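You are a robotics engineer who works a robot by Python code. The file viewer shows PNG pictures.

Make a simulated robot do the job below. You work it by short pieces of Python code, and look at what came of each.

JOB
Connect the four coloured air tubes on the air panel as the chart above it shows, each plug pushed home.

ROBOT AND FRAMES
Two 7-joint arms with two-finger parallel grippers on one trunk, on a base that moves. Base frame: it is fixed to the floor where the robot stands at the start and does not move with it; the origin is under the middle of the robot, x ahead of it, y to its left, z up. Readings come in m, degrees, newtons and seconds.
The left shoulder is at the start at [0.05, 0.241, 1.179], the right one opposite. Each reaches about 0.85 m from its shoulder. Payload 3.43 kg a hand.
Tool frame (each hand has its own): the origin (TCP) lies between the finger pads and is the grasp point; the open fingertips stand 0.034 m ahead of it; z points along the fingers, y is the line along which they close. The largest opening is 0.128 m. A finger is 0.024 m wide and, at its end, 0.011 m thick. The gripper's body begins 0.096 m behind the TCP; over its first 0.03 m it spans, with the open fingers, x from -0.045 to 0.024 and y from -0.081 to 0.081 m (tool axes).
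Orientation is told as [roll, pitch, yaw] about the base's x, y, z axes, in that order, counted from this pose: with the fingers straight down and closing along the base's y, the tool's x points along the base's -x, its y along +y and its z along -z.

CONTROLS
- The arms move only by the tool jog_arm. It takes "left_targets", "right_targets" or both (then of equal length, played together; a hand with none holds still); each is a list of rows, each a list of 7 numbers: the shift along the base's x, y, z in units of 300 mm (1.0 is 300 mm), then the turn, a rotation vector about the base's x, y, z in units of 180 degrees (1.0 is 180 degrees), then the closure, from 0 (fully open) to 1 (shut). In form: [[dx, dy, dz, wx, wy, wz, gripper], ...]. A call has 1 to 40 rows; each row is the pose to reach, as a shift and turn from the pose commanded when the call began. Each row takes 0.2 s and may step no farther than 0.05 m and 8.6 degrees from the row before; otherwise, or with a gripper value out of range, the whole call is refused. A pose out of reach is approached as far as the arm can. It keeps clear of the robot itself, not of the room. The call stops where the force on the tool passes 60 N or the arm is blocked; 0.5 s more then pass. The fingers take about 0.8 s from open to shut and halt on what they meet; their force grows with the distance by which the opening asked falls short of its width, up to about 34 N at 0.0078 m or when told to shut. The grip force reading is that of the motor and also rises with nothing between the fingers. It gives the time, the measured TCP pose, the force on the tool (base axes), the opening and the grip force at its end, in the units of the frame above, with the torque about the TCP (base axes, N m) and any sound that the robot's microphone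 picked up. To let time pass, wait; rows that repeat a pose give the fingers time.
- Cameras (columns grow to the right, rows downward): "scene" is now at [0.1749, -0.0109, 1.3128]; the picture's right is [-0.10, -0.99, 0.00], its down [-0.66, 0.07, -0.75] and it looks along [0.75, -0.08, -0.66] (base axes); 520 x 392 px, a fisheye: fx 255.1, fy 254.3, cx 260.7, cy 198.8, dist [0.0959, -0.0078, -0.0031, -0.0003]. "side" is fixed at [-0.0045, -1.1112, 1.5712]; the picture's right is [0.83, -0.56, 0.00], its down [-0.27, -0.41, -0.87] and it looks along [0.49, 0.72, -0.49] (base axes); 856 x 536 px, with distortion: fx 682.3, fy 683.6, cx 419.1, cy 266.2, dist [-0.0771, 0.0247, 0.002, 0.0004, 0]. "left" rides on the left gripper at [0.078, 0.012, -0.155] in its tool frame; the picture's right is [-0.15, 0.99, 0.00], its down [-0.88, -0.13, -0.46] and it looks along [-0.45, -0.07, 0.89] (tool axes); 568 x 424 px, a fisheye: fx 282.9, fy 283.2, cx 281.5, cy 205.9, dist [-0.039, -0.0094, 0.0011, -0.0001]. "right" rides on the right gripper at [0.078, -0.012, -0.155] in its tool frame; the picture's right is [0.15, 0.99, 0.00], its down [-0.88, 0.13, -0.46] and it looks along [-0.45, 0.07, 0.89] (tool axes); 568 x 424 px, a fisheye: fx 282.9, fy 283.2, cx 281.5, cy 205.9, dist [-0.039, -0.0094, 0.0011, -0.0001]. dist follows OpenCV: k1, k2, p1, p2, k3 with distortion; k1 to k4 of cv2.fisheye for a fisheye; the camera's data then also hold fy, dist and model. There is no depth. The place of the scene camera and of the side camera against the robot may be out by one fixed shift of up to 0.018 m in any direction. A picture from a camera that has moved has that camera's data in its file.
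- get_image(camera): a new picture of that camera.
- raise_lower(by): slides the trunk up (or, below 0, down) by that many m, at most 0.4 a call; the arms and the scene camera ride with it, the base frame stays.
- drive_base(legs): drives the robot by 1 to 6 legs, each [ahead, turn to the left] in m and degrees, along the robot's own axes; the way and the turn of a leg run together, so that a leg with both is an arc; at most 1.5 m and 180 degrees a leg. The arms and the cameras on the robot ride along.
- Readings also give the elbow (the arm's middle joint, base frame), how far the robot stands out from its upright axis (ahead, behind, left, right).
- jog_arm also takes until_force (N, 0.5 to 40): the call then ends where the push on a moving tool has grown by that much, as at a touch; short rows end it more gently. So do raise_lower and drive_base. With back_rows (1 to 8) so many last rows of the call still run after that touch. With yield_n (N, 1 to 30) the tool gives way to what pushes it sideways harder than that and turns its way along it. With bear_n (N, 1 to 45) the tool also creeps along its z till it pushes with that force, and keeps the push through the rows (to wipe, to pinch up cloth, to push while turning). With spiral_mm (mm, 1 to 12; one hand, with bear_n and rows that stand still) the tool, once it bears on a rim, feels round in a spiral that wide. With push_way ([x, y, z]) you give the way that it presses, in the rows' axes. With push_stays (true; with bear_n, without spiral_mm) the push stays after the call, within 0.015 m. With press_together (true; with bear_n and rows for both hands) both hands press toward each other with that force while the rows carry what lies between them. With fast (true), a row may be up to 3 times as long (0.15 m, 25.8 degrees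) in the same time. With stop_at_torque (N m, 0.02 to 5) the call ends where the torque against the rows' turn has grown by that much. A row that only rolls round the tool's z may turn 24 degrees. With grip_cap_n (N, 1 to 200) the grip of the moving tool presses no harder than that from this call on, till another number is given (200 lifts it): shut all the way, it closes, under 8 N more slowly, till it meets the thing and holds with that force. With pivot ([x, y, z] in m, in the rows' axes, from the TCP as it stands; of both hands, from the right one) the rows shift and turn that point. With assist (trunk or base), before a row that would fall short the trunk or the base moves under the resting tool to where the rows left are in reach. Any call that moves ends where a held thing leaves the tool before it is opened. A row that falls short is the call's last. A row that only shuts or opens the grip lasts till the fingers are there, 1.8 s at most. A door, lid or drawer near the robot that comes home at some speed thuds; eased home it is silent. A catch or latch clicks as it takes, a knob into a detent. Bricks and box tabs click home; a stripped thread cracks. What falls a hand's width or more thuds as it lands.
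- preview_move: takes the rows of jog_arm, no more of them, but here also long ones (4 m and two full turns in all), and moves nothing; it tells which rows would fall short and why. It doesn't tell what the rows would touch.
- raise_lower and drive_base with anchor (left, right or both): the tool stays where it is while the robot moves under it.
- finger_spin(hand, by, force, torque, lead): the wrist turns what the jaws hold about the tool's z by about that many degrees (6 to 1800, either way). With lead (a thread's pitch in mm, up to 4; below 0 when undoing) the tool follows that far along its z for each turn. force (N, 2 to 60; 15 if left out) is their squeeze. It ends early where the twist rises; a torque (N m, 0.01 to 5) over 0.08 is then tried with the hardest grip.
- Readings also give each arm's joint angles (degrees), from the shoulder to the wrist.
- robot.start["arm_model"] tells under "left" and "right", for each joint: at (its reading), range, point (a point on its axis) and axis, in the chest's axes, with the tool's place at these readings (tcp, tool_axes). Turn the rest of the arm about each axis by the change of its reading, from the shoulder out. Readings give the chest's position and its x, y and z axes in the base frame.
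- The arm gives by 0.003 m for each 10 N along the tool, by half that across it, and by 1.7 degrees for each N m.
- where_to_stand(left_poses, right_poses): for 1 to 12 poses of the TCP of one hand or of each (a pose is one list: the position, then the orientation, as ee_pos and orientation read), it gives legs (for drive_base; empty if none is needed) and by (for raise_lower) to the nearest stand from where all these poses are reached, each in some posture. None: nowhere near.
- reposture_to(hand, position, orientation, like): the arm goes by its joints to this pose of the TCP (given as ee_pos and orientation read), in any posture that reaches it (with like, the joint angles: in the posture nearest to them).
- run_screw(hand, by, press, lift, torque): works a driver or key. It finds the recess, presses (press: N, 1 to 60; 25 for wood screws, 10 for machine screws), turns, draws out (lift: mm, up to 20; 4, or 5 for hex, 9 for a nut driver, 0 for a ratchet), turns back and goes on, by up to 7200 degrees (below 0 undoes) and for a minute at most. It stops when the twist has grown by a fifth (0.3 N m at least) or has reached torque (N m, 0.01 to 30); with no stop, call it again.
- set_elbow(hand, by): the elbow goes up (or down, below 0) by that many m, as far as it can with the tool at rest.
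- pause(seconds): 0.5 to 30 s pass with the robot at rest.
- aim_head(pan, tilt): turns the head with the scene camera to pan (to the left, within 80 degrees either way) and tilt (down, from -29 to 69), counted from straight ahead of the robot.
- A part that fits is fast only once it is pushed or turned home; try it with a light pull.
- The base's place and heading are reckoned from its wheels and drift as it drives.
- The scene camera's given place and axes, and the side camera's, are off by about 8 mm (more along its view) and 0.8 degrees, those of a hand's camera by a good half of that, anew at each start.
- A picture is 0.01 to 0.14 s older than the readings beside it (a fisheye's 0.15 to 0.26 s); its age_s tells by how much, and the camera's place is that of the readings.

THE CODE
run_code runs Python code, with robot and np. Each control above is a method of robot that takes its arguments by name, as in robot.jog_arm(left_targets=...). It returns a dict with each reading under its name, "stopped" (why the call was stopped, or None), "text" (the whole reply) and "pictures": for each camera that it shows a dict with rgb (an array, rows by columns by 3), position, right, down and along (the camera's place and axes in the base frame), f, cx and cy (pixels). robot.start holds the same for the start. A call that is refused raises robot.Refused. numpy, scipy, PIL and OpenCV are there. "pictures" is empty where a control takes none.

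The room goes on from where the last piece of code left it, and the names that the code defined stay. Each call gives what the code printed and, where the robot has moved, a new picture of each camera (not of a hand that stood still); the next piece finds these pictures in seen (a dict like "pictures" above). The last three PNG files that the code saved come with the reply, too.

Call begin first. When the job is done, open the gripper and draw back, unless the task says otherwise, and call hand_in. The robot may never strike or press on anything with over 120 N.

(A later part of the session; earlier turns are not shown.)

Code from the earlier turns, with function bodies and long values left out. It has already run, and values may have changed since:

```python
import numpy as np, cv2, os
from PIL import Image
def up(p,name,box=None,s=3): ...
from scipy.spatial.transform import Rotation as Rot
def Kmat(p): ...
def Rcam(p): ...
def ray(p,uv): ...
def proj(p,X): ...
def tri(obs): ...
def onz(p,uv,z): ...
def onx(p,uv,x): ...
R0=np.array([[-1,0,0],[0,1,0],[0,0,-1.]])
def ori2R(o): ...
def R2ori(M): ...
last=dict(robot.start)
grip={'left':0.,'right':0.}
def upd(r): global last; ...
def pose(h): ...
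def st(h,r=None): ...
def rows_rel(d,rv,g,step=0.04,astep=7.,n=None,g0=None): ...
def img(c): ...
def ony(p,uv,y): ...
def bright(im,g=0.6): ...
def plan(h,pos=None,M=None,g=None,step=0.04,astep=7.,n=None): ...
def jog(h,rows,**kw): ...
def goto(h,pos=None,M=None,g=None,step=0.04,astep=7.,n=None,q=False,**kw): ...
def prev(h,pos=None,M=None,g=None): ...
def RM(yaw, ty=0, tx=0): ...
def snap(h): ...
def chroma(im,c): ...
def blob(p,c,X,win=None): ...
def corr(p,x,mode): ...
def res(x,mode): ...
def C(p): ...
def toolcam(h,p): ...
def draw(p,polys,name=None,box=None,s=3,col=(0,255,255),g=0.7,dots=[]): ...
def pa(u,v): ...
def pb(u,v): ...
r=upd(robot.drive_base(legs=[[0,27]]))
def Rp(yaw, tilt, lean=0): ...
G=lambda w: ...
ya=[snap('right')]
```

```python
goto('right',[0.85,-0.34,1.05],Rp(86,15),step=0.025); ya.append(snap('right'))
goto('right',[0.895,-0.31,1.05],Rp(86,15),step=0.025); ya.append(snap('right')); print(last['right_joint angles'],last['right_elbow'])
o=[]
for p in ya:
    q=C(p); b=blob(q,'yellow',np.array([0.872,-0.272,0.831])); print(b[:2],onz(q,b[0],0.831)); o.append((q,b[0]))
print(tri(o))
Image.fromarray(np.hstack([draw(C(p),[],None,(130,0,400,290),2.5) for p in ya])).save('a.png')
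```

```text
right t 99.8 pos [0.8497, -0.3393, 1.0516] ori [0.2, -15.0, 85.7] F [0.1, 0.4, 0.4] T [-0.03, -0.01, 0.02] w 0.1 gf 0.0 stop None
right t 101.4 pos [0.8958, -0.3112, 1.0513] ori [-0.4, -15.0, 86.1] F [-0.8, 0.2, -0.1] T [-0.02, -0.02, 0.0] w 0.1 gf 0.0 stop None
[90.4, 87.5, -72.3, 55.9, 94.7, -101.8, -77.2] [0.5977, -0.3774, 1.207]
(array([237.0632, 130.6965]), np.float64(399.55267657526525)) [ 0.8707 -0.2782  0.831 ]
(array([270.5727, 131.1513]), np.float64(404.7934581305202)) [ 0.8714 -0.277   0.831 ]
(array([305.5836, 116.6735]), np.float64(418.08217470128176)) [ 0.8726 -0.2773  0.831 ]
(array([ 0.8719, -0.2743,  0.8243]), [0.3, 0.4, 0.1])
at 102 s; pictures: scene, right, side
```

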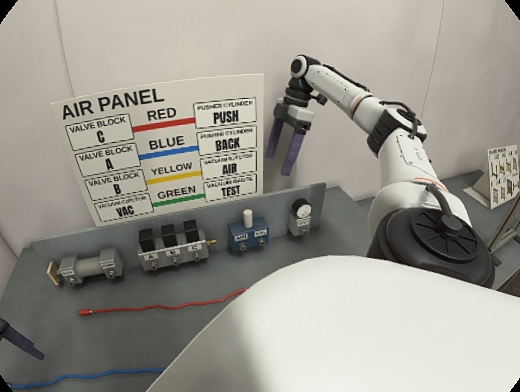

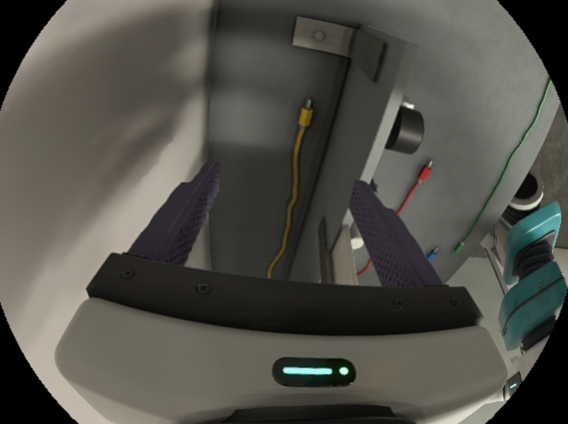

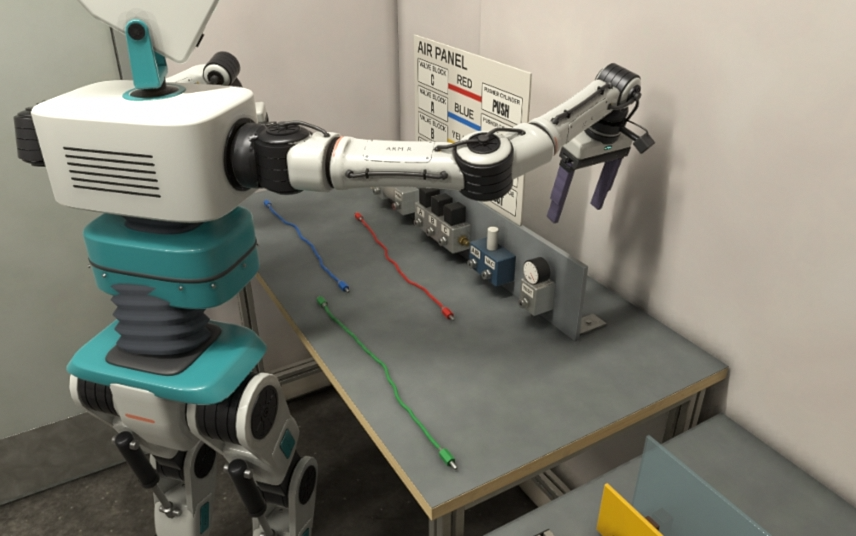

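View /workdir/runs/start0/a.png

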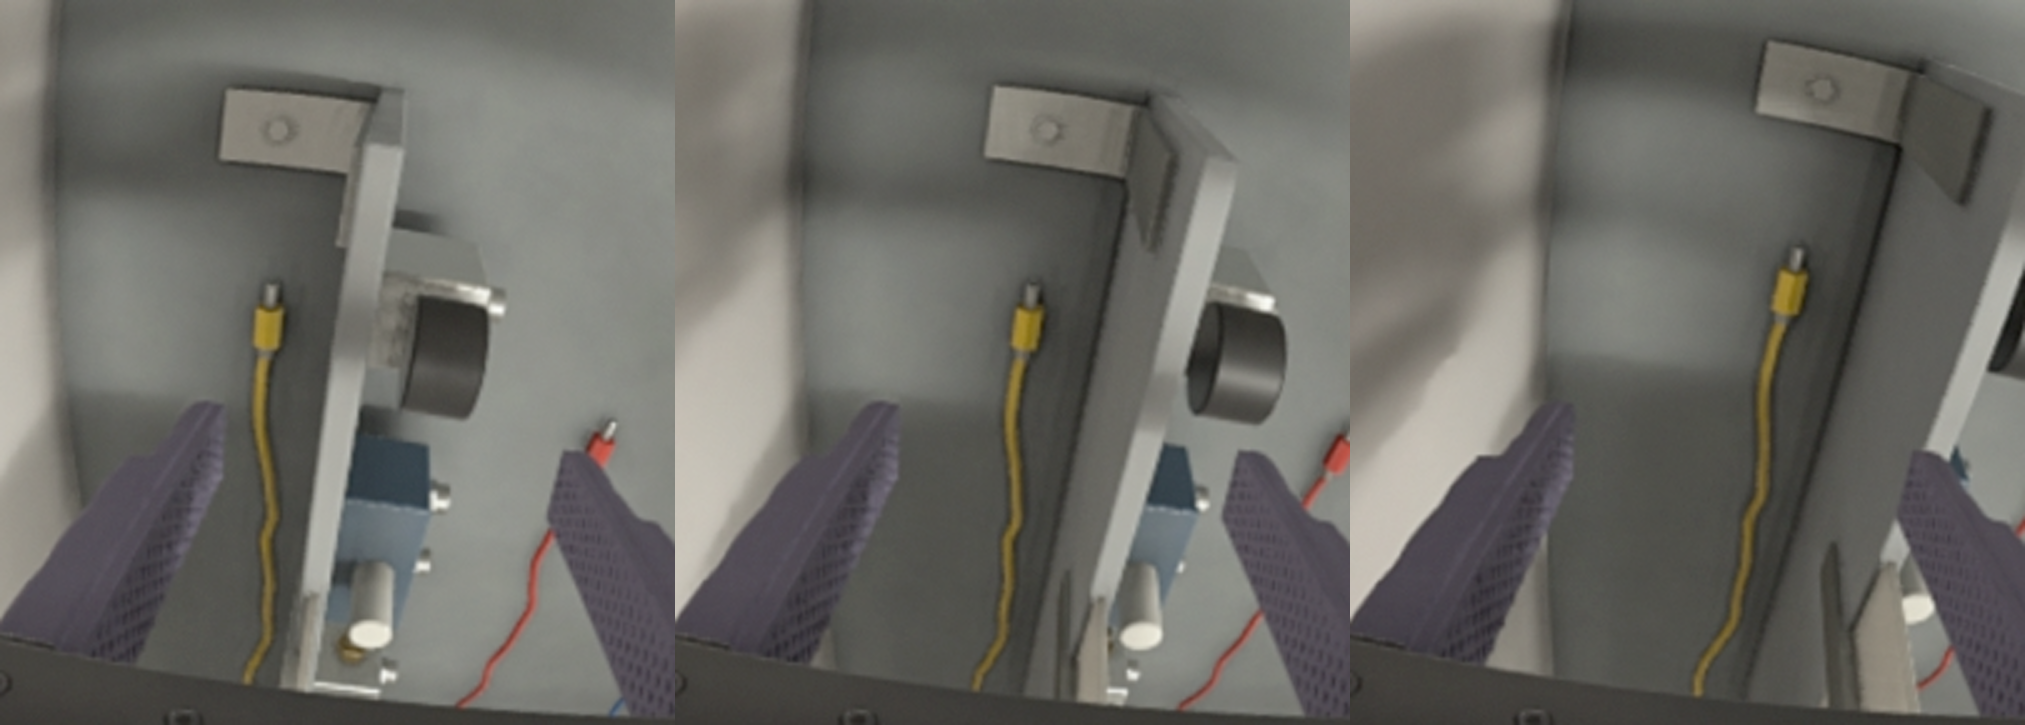

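```python
cnt=[0]
def save(im):
    cnt[0]+=1; Image.fromarray(im).save(f'p{cnt[0]:03d}.png')
Q=[C(p) for p in ya]
def px(i,u,v): return (130+(u-675*i+0.5)/2.5-0.5,(v+0.5)/2.5-0.5)
print('top back corner',tri([(Q[0],px(0,364,143)),(Q[1],px(1,1202,155))]))
print('top front corner',tri([(Q[0],px(0,403,147)),(Q[1],px(1,1237,160))]))
print('bolt',tri([(Q[0],px(0,278,130)),(Q[1],px(1,1046,130)),(Q[2],px(2,1822,89))]))
print('bracket c',tri([(Q[0],px(0,220,159)),(Q[1],px(1,986,156)),(Q[2],px(2,1757,111))]))
print('chart low corner',tri([(Q[0],px(0,312,595)),(Q[1],px(1,1099,597)),(Q[2],px(2,1890,563))]))
print('post low',tri([(Q[1],px(1,1066,570)),(Q[2],px(2,1833,542))]))
for u,v in[(1897,148),(1850,330),(1808,480),(1775,600)]: print('foot',onz(Q[2],px(2,u,v),0.822))
for u,v in[(1565,30),(1548,200),(1545,400),(1553,660)]: print('table back',onz(Q[2],px(2,u,v),0.822))
for u,v in[(1202,155),(1160,330),(1130,450),(1095,595)]: print('top back',onz(Q[1],px(1,u,v),0.982))
print('tip',onz(Q[2],px(2,1799,247),0.831),'rear',onz(Q[2],px(2,1783,320),0.831))
```

```text
top back corner (array([ 0.817 , -0.4162,  0.9768]), [0.8, 0.8])
top front corner (array([ 0.8056, -0.4156,  0.9741]), [0.5, 0.4])
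bolt (array([ 0.868 , -0.3911,  0.8242]), [0.4, 0.4, 0.1])
bracket c (array([ 0.8983, -0.375 ,  0.8237]), [0.1, 0.5, 0.4])
chart low corner (array([ 0.8284, -0.2261,  0.9792]), [0.1, 0.2, 0.2])
post low (array([ 0.8407, -0.1799,  0.9198]), [0.2, 0.2])
foot [ 0.8259 -0.3645  0.822 ]
foot [ 0.8349 -0.254   0.822 ]
foot [ 0.8441 -0.1423  0.822 ]
foot [ 0.8522 -0.0225  0.822 ]
table back [ 0.997  -0.4176  0.822 ]
table back [ 1.0061 -0.3211  0.822 ]
table back [ 1.0153 -0.1902  0.822 ]
table back [1.0387 0.0836 0.822 ]
top back [ 0.818  -0.4166  0.982 ]
top back [ 0.8226 -0.3569  0.982 ]
top back [ 0.8262 -0.3081  0.982 ]
top back [ 0.8307 -0.23    0.982 ]
tip [ 0.8706 -0.3043  0.831 ] rear [ 0.8744 -0.2601  0.831 ]
at 102 s; pictures: none, as the robot has not moved
```

```python
Mg=Rp(85.6,15)
prev('right',[0.908,-0.288,0.862],Mg)
goto('right',[0.908,-0.30,1.0],Mg,g=G(0.102),step=0.015)
goto('right',[0.908,-0.29,0.93],Mg,step=0.01,until_force=5); print(last['right_joint angles'],last['right_elbow'],last['chest position'])
p=snap('right'); q=C(p); b=blob(q,'yellow',np.array([0.872,-0.277,0.831])); print(b[:2],onz(q,b[0],0.830)); o.append((q,b[0])); print(tri(o))
save(draw(q,[],None,(100,0,520,330),3))
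```

```text
every row is in reach
right t 103.5 pos [0.9092, -0.3, 1.0006] ori [0.3, -15.1, 85.4] F [-0.2, 0.7, -0.3] T [0.01, 0.0, -0.01] w 0.102 gf 0.1 stop None
right t 106.7 pos [0.9057, -0.2901, 0.9287] ori [-0.1, -14.9, 85.7] F [-0.5, 0.2, -0.4] T [-0.01, -0.01, -0.01] w 0.102 gf 0.1 stop None
[73.4, 86.4, -80.6, 56.9, 107.8, -80.2, -79.1] [0.6031, -0.3748, 1.1871] [0.1925, 0.0007, 1.1989]
(array([322.6588, 147.9572]), np.float64(347.31710749168883)) [ 0.8727 -0.2769  0.83  ]
(array([ 0.8719, -0.2744,  0.8249]), [0.4, 0.3, 0.2, 0.4])
at 107 s; pictures: scene, right, side, p001.png
```

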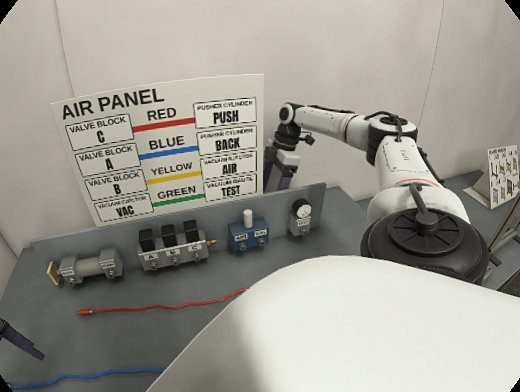

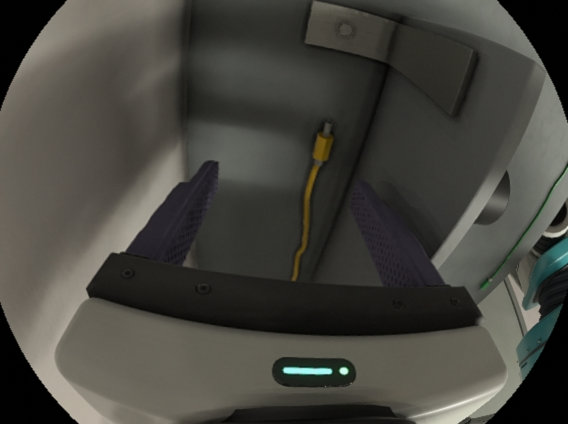

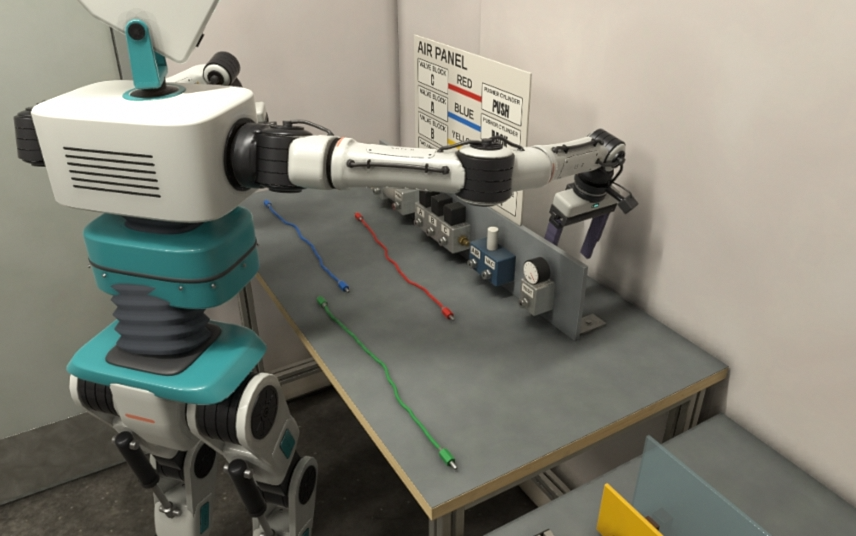

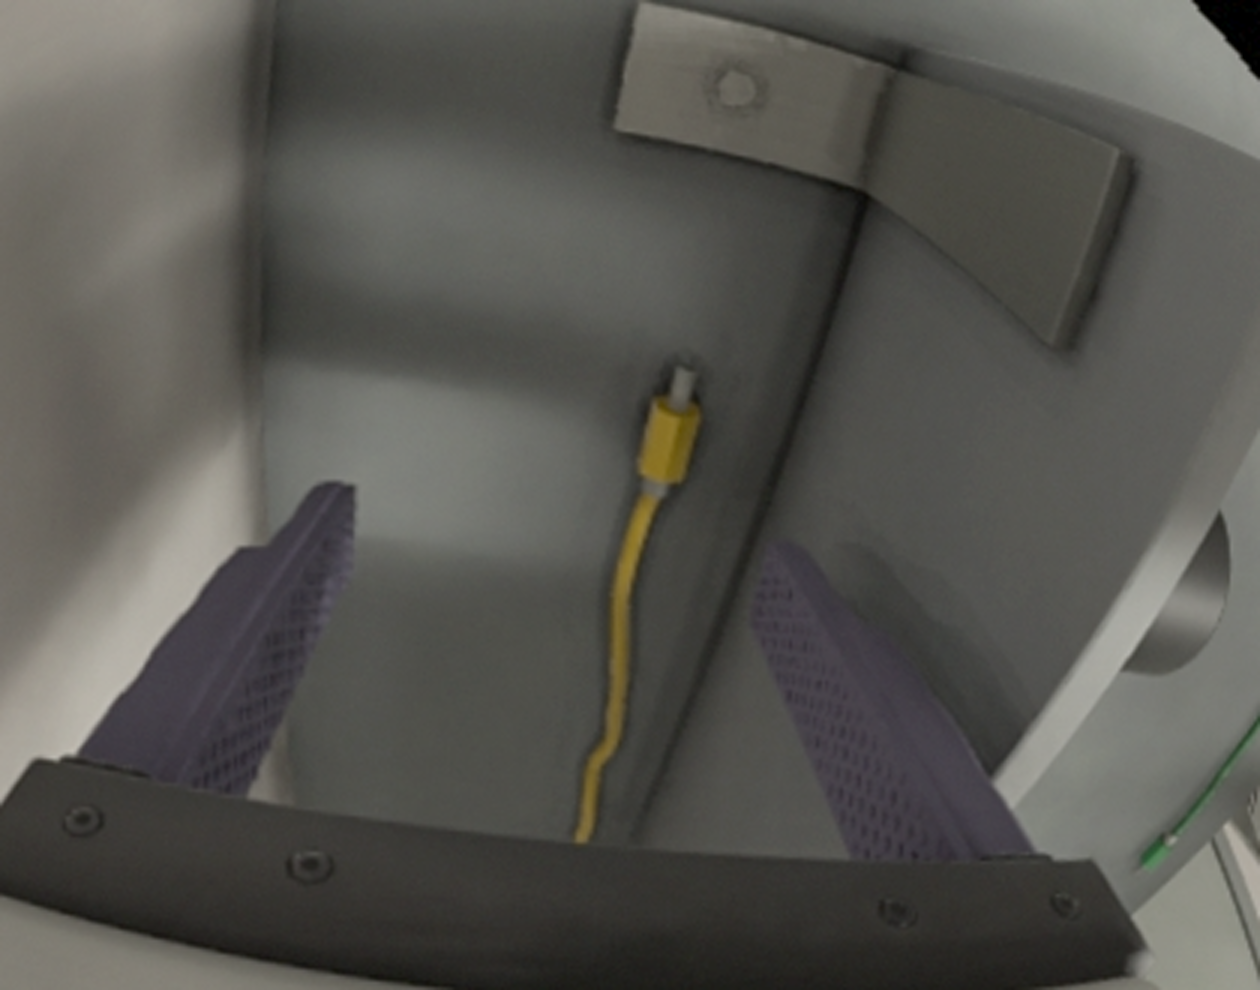

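```python
goto('right',[0.909,-0.287,0.872],Mg,step=0.008,until_force=4)
p=snap('right'); q=C(p); b=blob(q,'yellow',np.array([0.872,-0.277,0.831])); print(b[:2],onz(q,b[0],0.829))
print(last['right_elbow'])
if not last['stopped']:
    r=jog('right',rows_rel([0,0,-0.022],[0,0,0],grip['right'],step=0.001),until_force=3); st('right',r)
save(draw(C(snap('right')),[],None,(100,0,520,330),3)); st('right')
```

```text
right t 110.0 pos [0.9094, -0.2862, 0.8729] ori [-0.1, -14.8, 86.0] F [-0.1, 0.6, 0.6] T [0.0, 0.0, -0.01] w 0.102 gf 0.1 stop None
(array([333.8973, 179.4346]), np.float64(341.7611914613775)) [ 0.8731 -0.2758  0.829 ]
[0.6152, -0.3632, 1.1769]
right t 115.1 pos [0.9095, -0.2848, 0.8558] ori [-0.1, -14.8, 86.0] F [0.3, 0.4, 0.6] T [-0.04, -0.01, 0.04] w 0.102 gf 0.0 stop stopped in row 20 (right hand): the force on the tool changed by as much as was asked; the commanded pose now lies on the row's line, as far along as the tool got
right t 115.7 pos [0.9095, -0.2848, 0.8558] ori [-0.1, -14.8, 86.0] F [-0.2, 0.5, 0.9] T [0.0, 0.0, 0.0] w 0.102 gf 0.1 stop None
at 116 s; pictures: scene, right, side, p002.png
```

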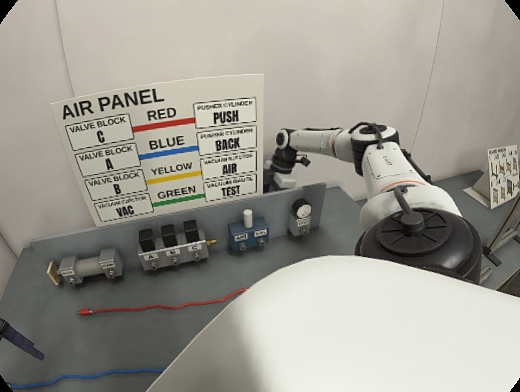

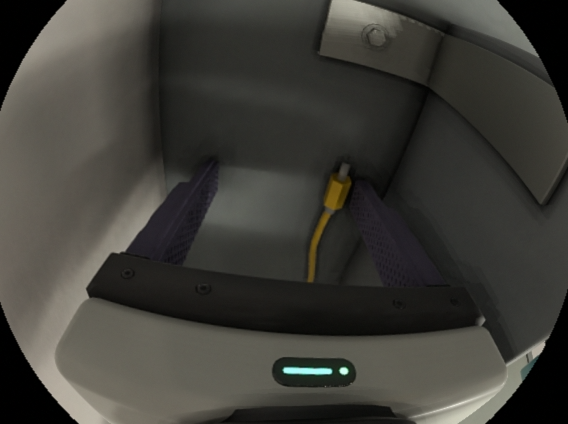

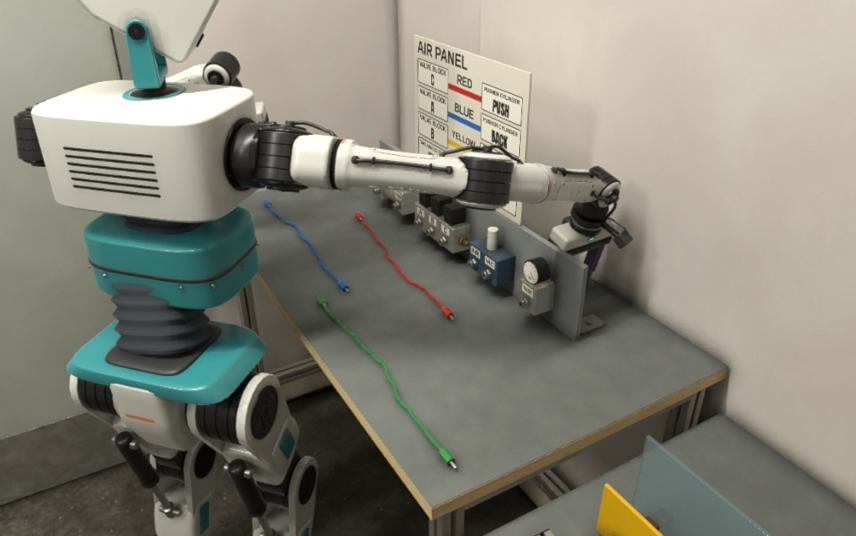

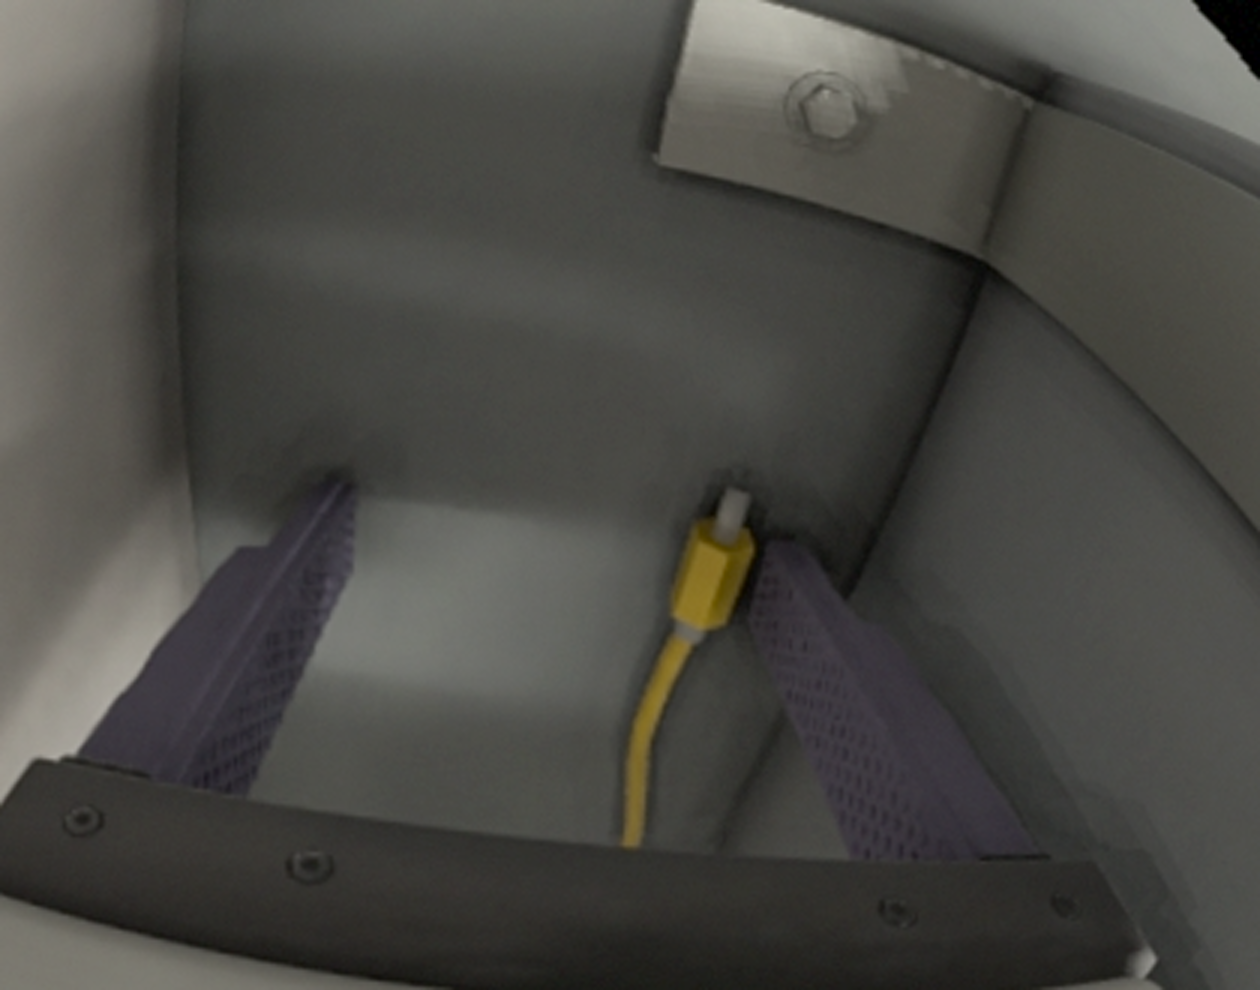

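```python
ZT=0.820
g0=grip['right']
rows=[[0,0,0.001/0.3,0,0,0,g] for g in np.linspace(g0,G(0.024),14)]
r=jog('right',rows); st('right',r)
p1=snap('right')
r=jog('right',[[0,0,0,0,0,0,g] for g in (G(0.018),G(0.012),1,1,1)]); st('right',r)
p2=snap('right')
save(np.hstack([draw(C(p),[],None,(200,110,380,290),4.5) for p in(p1,p2)]))
```

```text
right t 120.2 pos [0.91, -0.2862, 0.8553] ori [-0.1, -14.8, 86.0] F [0.6, -0.5, 1.0] T [0.01, 0.02, 0.01] w 0.0243 gf 0.0 stop None
right t 122.7 pos [0.9101, -0.2859, 0.8553] ori [-0.2, -14.8, 86.0] F [0.7, 0.1, 0.0] T [-0.01, -0.01, -0.01] w 0.0147 gf 31.6 stop None
at 123 s; pictures: scene, right, side, p003.png
```

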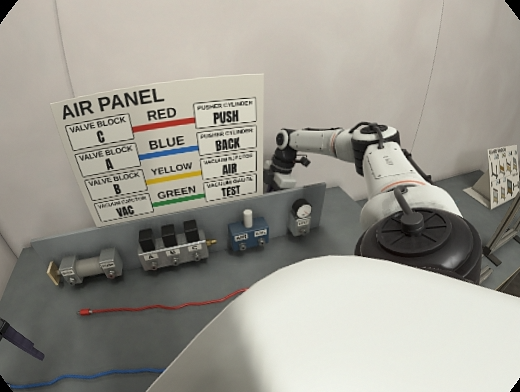

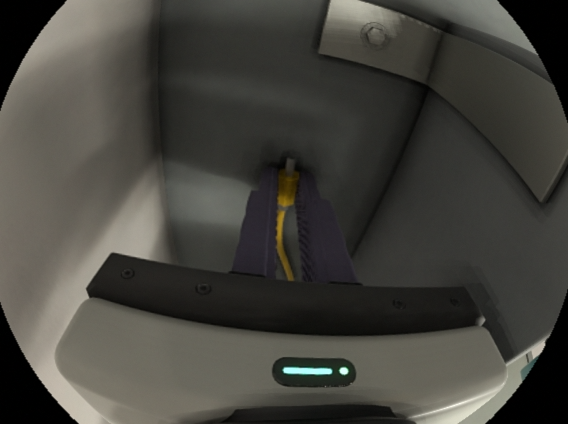

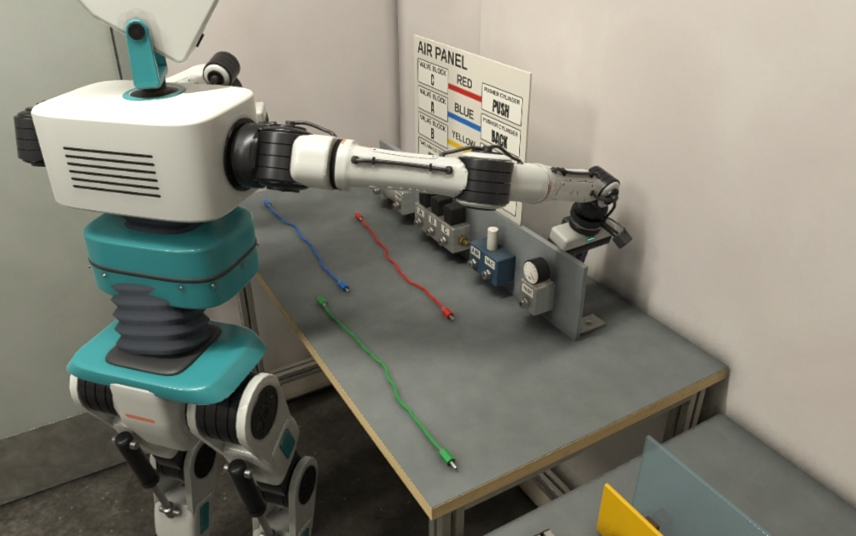

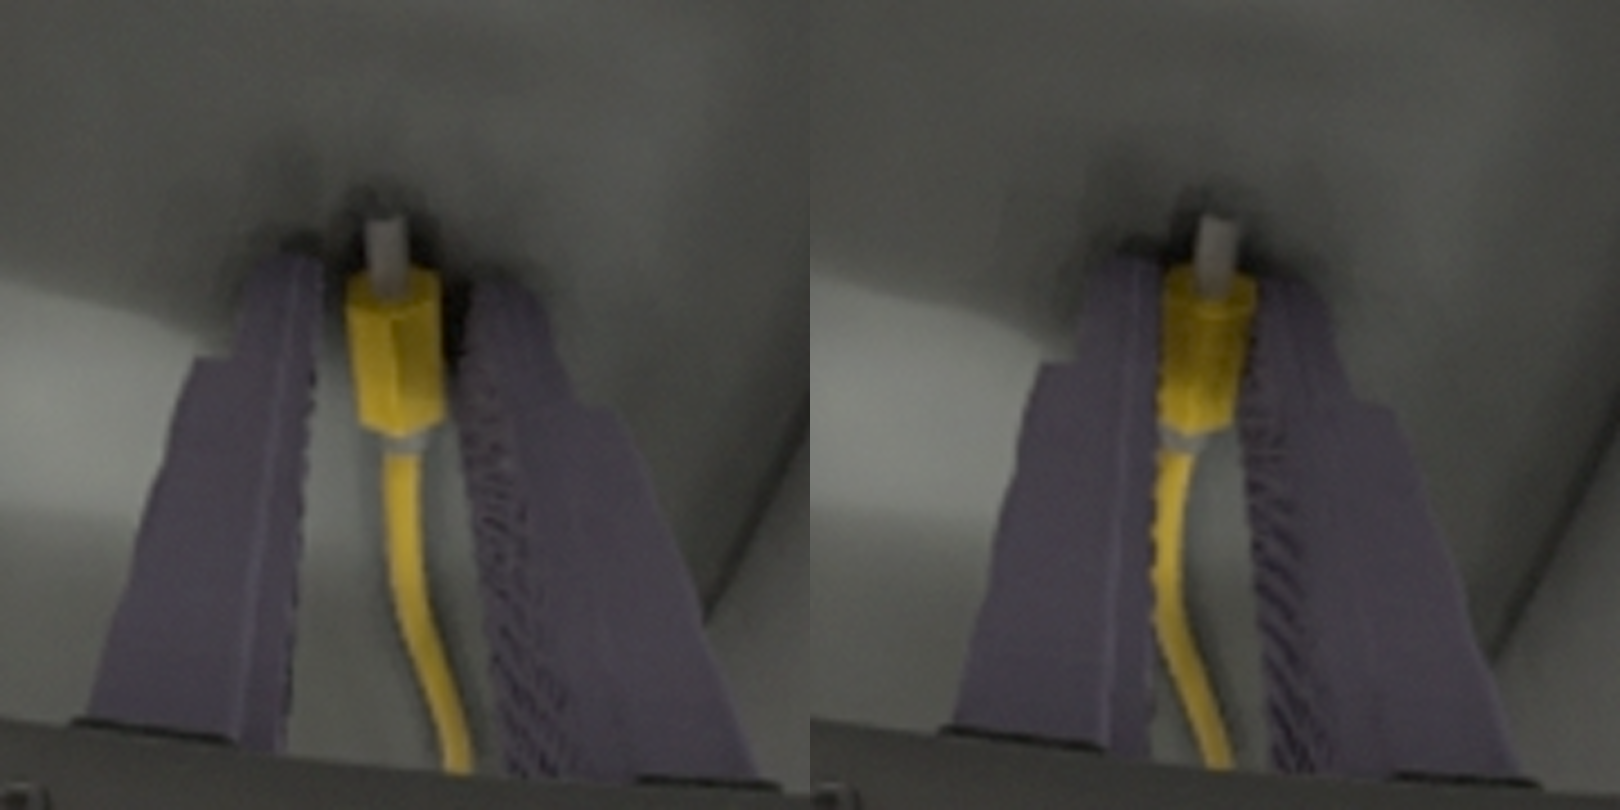

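```python
goto('right',[0.91,-0.29,0.90],Mg,step=0.008,until_force=5)
goto('right',[0.905,-0.37,1.03],Rp(85.6,5),step=0.012,until_force=5); print(last['right_joint angles'],last['right_elbow'])
prev('right',[0.89,-0.53,1.12],Rp(85.6,-25,-22))
goto('right',[0.89,-0.53,1.12],Rp(85.6,-25,-22),step=0.012,astep=3,until_force=5); print(last['right_joint angles'],last['right_elbow'])
```

```text
right t 125.4 pos [0.91, -0.2896, 0.9014] ori [-0.2, -15.3, 85.7] F [0.8, 0.7, 0.1] T [-0.01, 0.01, -0.01] w 0.0146 gf 32.0 stop None
right t 132.0 pos [0.9038, -0.3698, 1.0306] ori [0.4, -5.2, 85.5] F [-0.6, 0.3, -0.6] T [-0.01, -0.03, 0.0] w 0.0146 gf 31.8 stop None
[85.5, 84.0, -66.7, 46.0, 81.9, -103.1, -85.6] [0.6109, -0.3681, 1.202]
every row is in reach
right t 139.8 pos [0.8916, -0.5319, 1.1191] ori [-21.9, 25.0, 85.7] F [-0.9, 0.4, -0.7] T [0.0, 0.01, 0.01] w 0.0146 gf 32.1 stop None
[85.3, 102.9, -61.7, 69.3, 56.2, -91.5, -92.8] [0.5286, -0.4274, 1.2071]
at 140 s; pictures: scene, right, side
```

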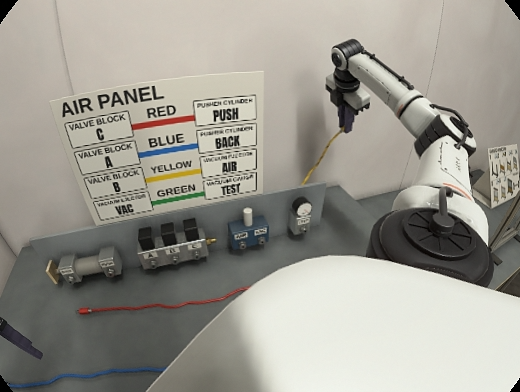

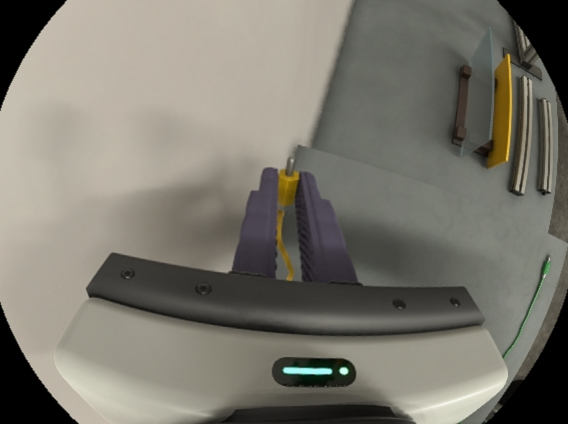

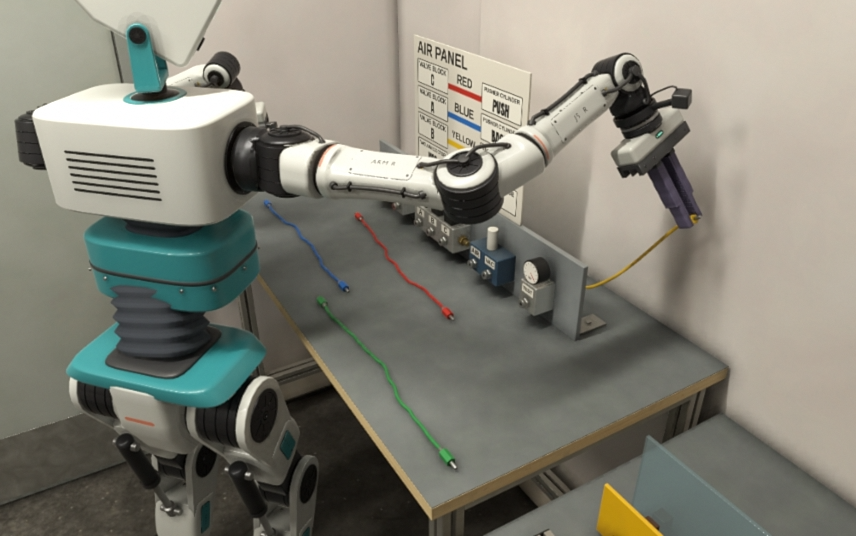

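```python
prev('right',[0.88,-0.67,1.23],Rp(85.6,-50,-20))
goto('right',[0.88,-0.67,1.23],Rp(85.6,-50,-20),step=0.012,astep=3,until_force=5); print(last['right_joint angles'],last['right_elbow'])
```

```text
every row is in reach
right t 147.7 pos [0.8802, -0.6681, 1.227] ori [-20.3, 50.2, 85.5] F [-0.4, -0.1, -1.5] T [-0.02, 0.0, -0.02] w 0.0146 gf 32.0 stop None
[80.6, 92.3, -31.8, 48.2, 14.1, -85.8, -123.6] [0.5768, -0.3976, 1.2104]
at 148 s; pictures: scene, right, side
```

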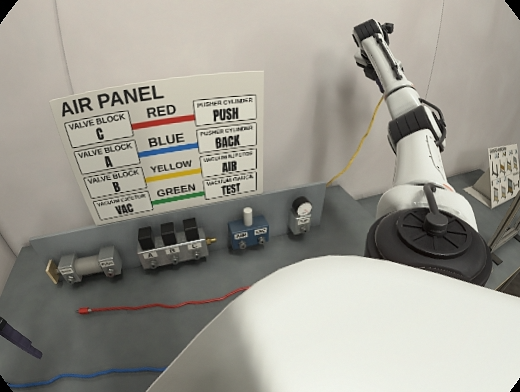

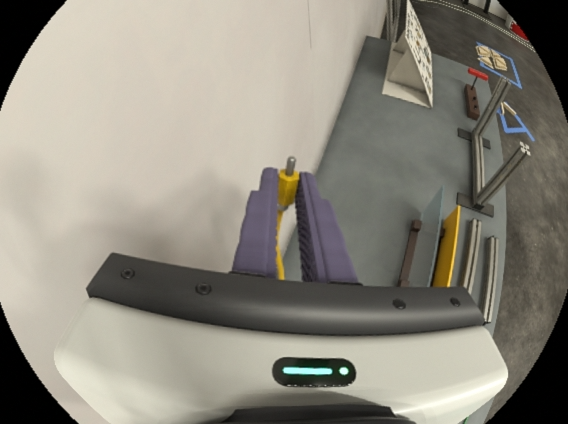

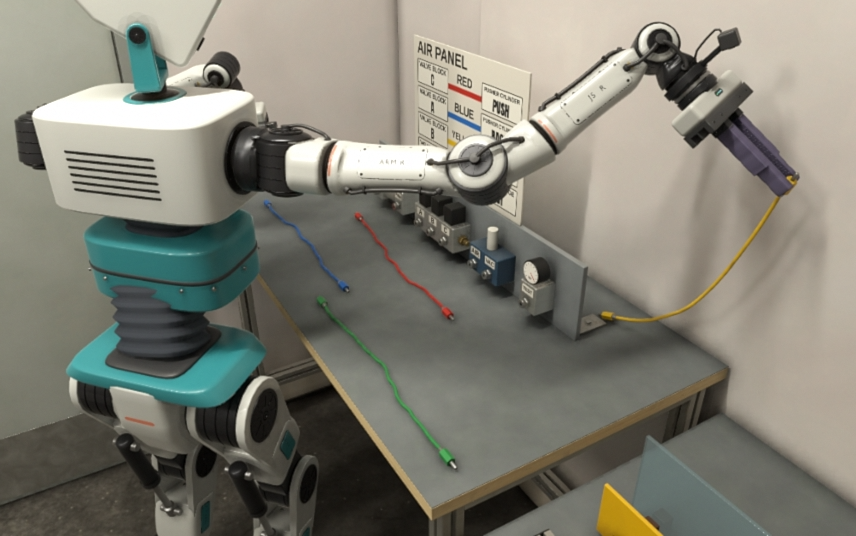

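```python
prev('right',[0.86,-0.745,1.245],Rp(85.6,-50,-20))
goto('right',[0.86,-0.745,1.245],Rp(85.6,-50,-20),step=0.012,astep=3,until_force=5); print(last['right_joint angles'],last['right_elbow'])
s1=img('side')
prev('right',[0.70,-0.72,1.22],Rp(55,-30,-25))
goto('right',[0.70,-0.72,1.22],Rp(55,-30,-25),step=0.012,astep=3,until_force=5); print(last['right_joint angles'],last['right_elbow'])
save(draw(s1,[],None,(480,100,856,450),2))
```

```text
every row is in reach
right t 153.5 pos [0.8595, -0.7455, 1.2459] ori [-21.0, 50.4, 84.9] F [0.2, -0.2, 0.0] T [-0.01, 0.01, 0.0] w 0.0146 gf 32.2 stop None
[-10.9, 109.5, 3.6, 4.9, 75.7, -60.1, -135.0] [0.5926, -0.3605, 1.2903]
right hand would fall short: row 1 (row 1: joint 4 at its end (1 is at the shoulder); short by 0.019 m and 4.0 degrees; another posture of the arm reaches the last pose; with assist the robot looks for a place from which the rows are in reach)
right t 160.4 pos [0.6984, -0.7212, 1.222] ori [-23.9, 29.4, 55.5] F [-0.5, -0.1, -1.1] T [0.01, 0.01, 0.03] w 0.0146 gf 31.4 stop None
[66.5, 121.4, -42.8, 55.0, 53.5, -95.8, -95.9] [0.4484, -0.4526, 1.2692]
at 160 s; pictures: scene, right, side, p004.png
```

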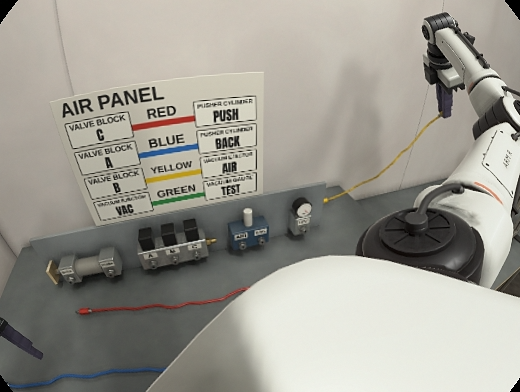

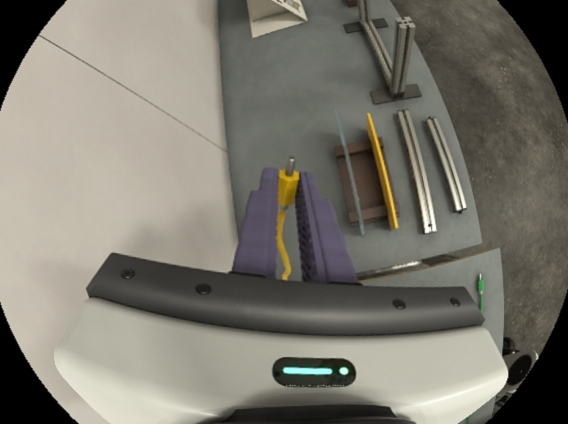

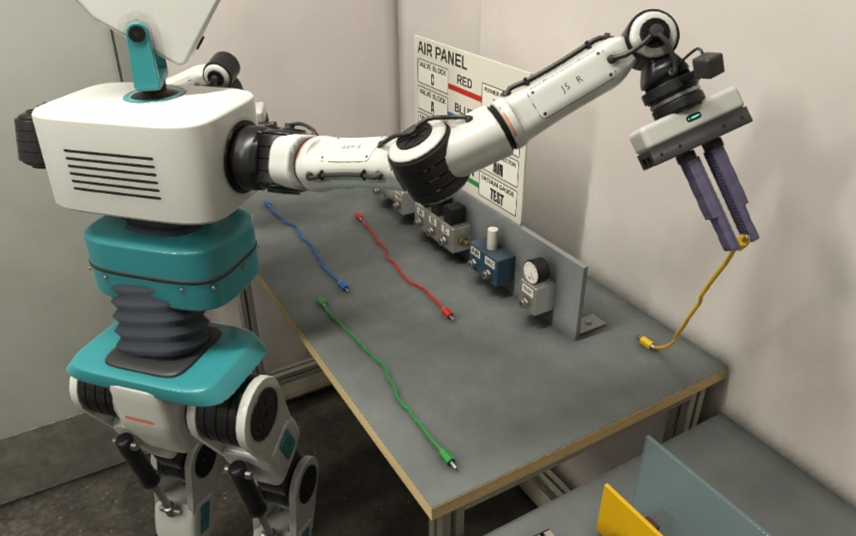

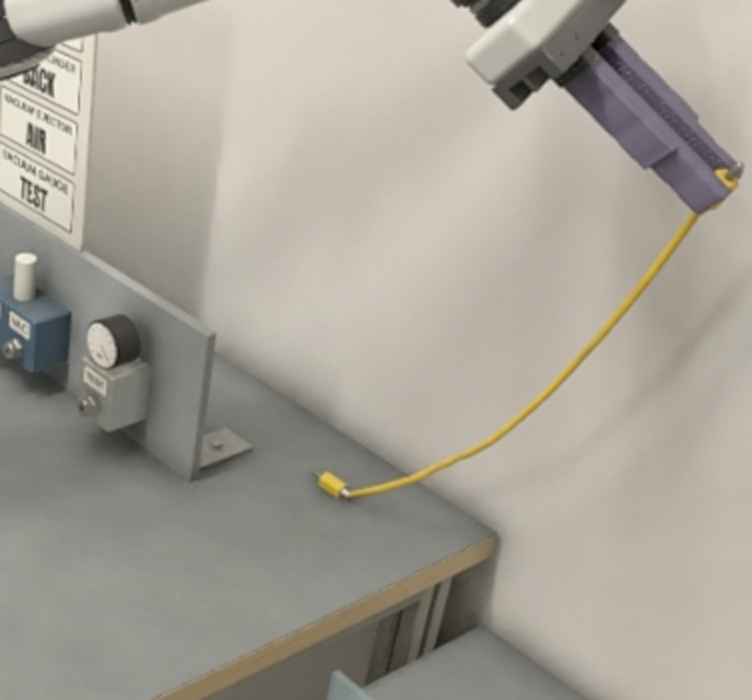

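```python
prev('right',[0.60,-0.64,1.19],Rp(25,-15,-20))
goto('right',[0.60,-0.64,1.19],Rp(25,-15,-20),step=0.012,astep=3,until_force=5); print(last['right_joint angles'],last['right_elbow'])
r=upd(robot.drive_base(legs=[[0,-40]],anchor='right')); print(r['text'])
```

```text
every row is in reach
right t 166.2 pos [0.602, -0.6392, 1.1897] ori [-20.2, 15.2, 24.8] F [-0.4, -0.6, 0.4] T [0.01, 0.06, 0.02] w 0.0146 gf 31.6 stop None
[71.7, 136.9, -53.7, 78.4, 72.1, -111.5, -52.3] [0.3637, -0.4552, 1.2704]
t: 173.1
left_ee_pos: [0.6185, 0.0473, 1.0205]
left_orientation: [-4.8, -14.0, 19.1]
left_ft_force: [0.1, 0.6, 0.9]
left_wrist_torque: [0.01, 0.03, 0.0]
left_gripper_width: 0.128
left_grip_force: 0.0
left_joint angles: [78.6, 21.0, -67.1, 113.2, -108.6, 110.9, -76.2]
left_elbow: [0.5439, 0.3246, 1.1432]
right_ee_pos: [0.6017, -0.6389, 1.1895]
right_orientation: [-20.3, 15.1, 25.1]
right_ft_force: [0.0, -0.6, 0.0]
right_wrist_torque: [0.05, 0.0, 0.01]
right_gripper_width: 0.0146
right_grip_force: 32.0
right_joint angles: [-25.1, 126.3, 24.0, 67.3, 96.9, -97.9, -37.9]
right_elbow: [0.3235, -0.4895, 1.3552]
trunk travel left (down, up): [-0.362, 0.039]
robot x, y, heading: [0.1952, 0.0023, -1.5]
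stands out: [0.488, 0.28, 0.398, 0.663]
chest position: [0.1927, 0.0, 1.1921]
chest axes: [[0.9996, -0.0266, 0.0], [0.0266, 0.9996, 0.0001], [0.0, -0.0001, 1.0]]
head pan, tilt: [-62.1, 34.9]
at 173 s; pictures: scene, right, left, side
```

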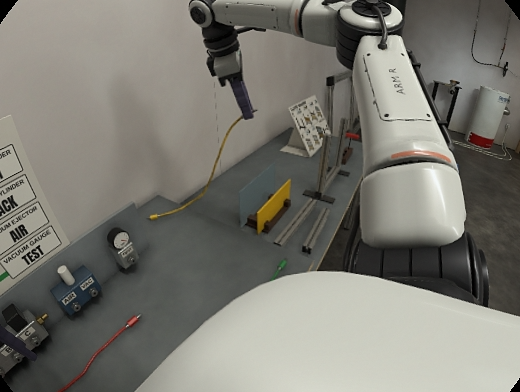

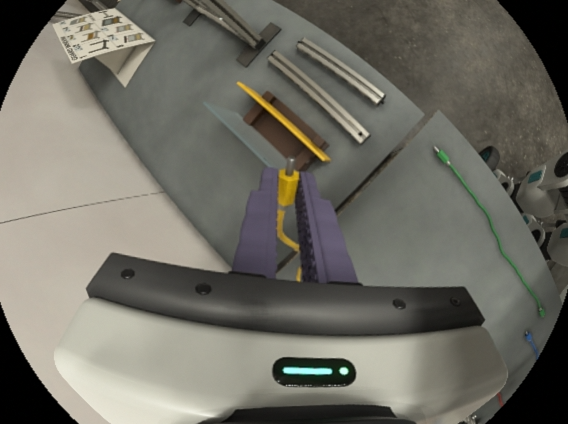

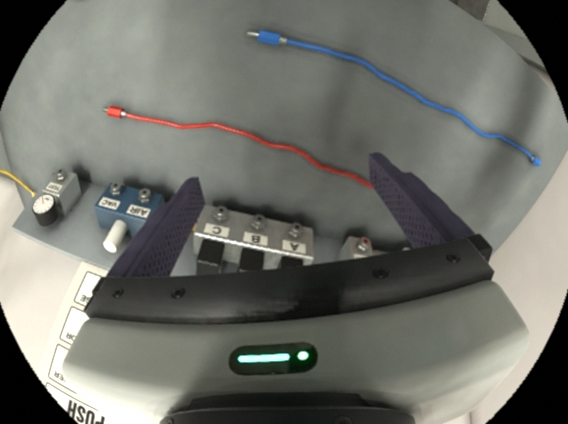

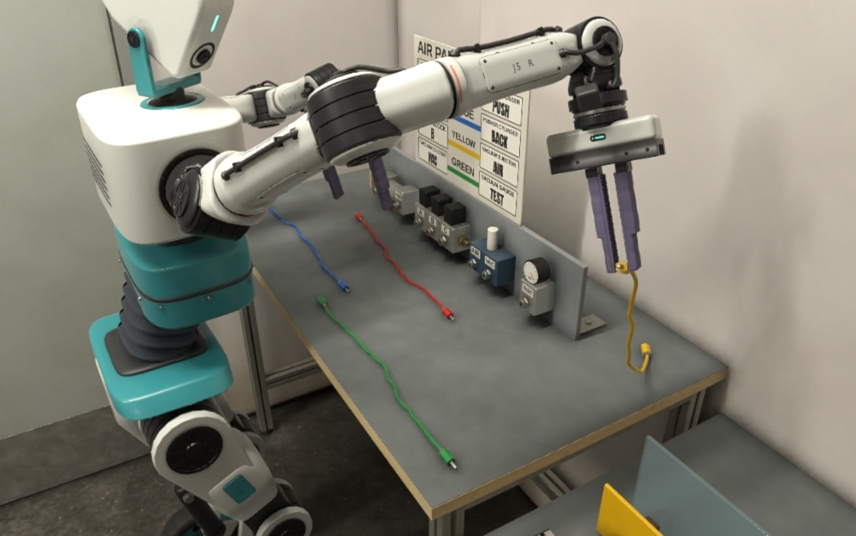

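```python
upd(robot.aim_head(pan=-15,tilt=42))
goto('left',[0.60,0.28,1.02],Rp(10,15)); print(last['left_elbow'])
prev('right',[0.50,-0.54,1.10],Rp(-10,0,0))
goto('right',[0.50,-0.54,1.10],Rp(-10,0,0),step=0.012,astep=3); print(last['right_joint angles'],last['right_elbow'])
prev('right',[0.53,-0.36,1.02],Rp(-60,5,0))
```

```text
left t 176.3 pos [0.5998, 0.2821, 1.0197] ori [-0.2, -15.1, 9.9] F [0.3, -0.2, -0.7] T [0.01, -0.01, 0.01] w 0.128 gf 0.1 stop None
[0.3796, 0.5224, 1.1922]
every row is in reach
right t 179.9 pos [0.5009, -0.5418, 1.1011] ori [0.2, 0.0, -9.8] F [-0.6, -0.6, -0.2] T [0.01, 0.04, -0.01] w 0.0146 gf 31.5 stop None
[24.1, 111.0, -15.5, 99.4, 110.7, -96.3, 11.6] [0.2019, -0.5311, 1.294]
every row is in reach
at 180 s; pictures: scene, right, left, side
```

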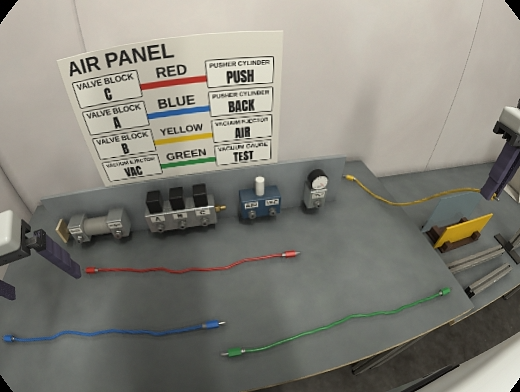

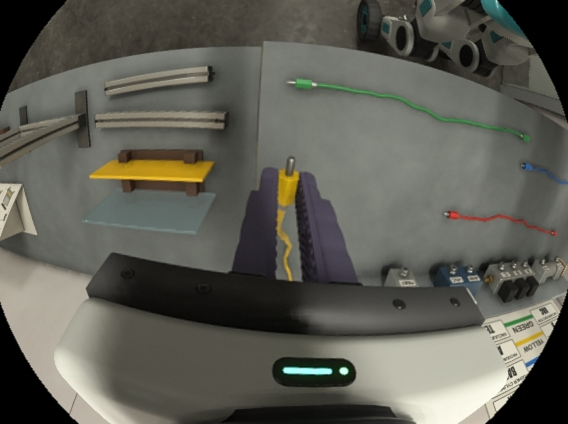

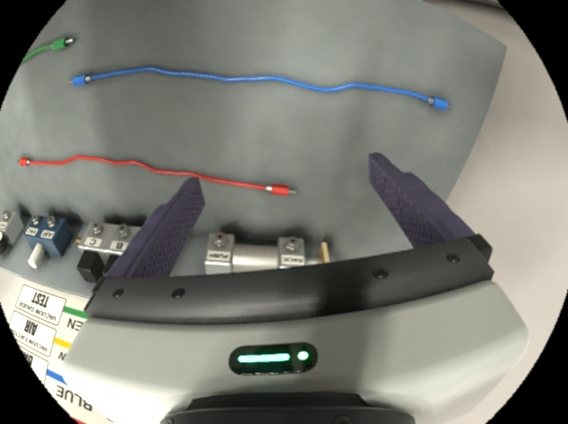

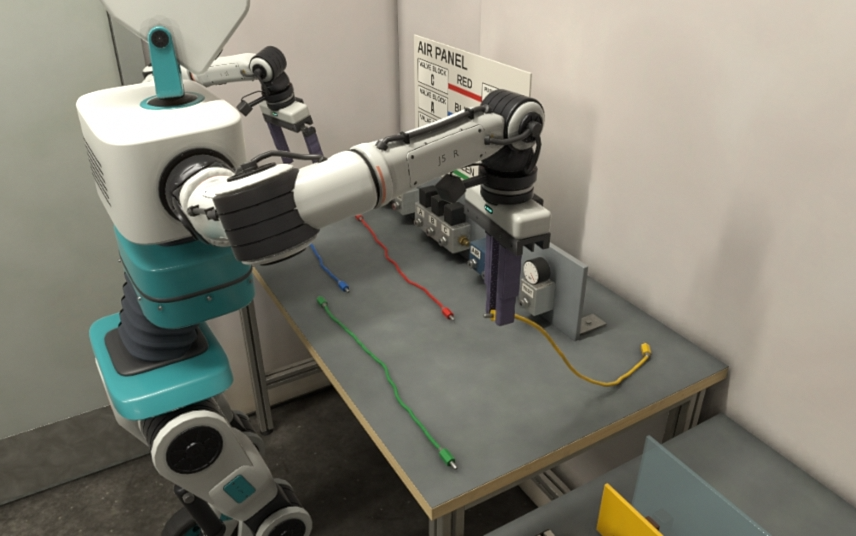

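```python
prev('right',[0.40,-0.47,1.16],Rp(-15,0,0))
goto('right',[0.40,-0.47,1.16],Rp(-15,0,0),step=0.012,astep=3); print(last['right_joint angles'],last['right_elbow'])
prev('right',[0.47,-0.30,1.12],Rp(-45,0,0))
```

```text
every row is in reach
right t 182.6 pos [0.4006, -0.4671, 1.1576] ori [0.0, -0.1, -15.2] F [0.3, 0.1, -0.2] T [-0.01, 0.01, -0.01] w 0.0146 gf 32.0 stop None
[47.2, 128.0, -25.5, 119.0, 125.6, -100.0, 22.4] [0.1071, -0.4891, 1.3326]
every row is in reach
at 183 s; pictures: scene, right, side
```

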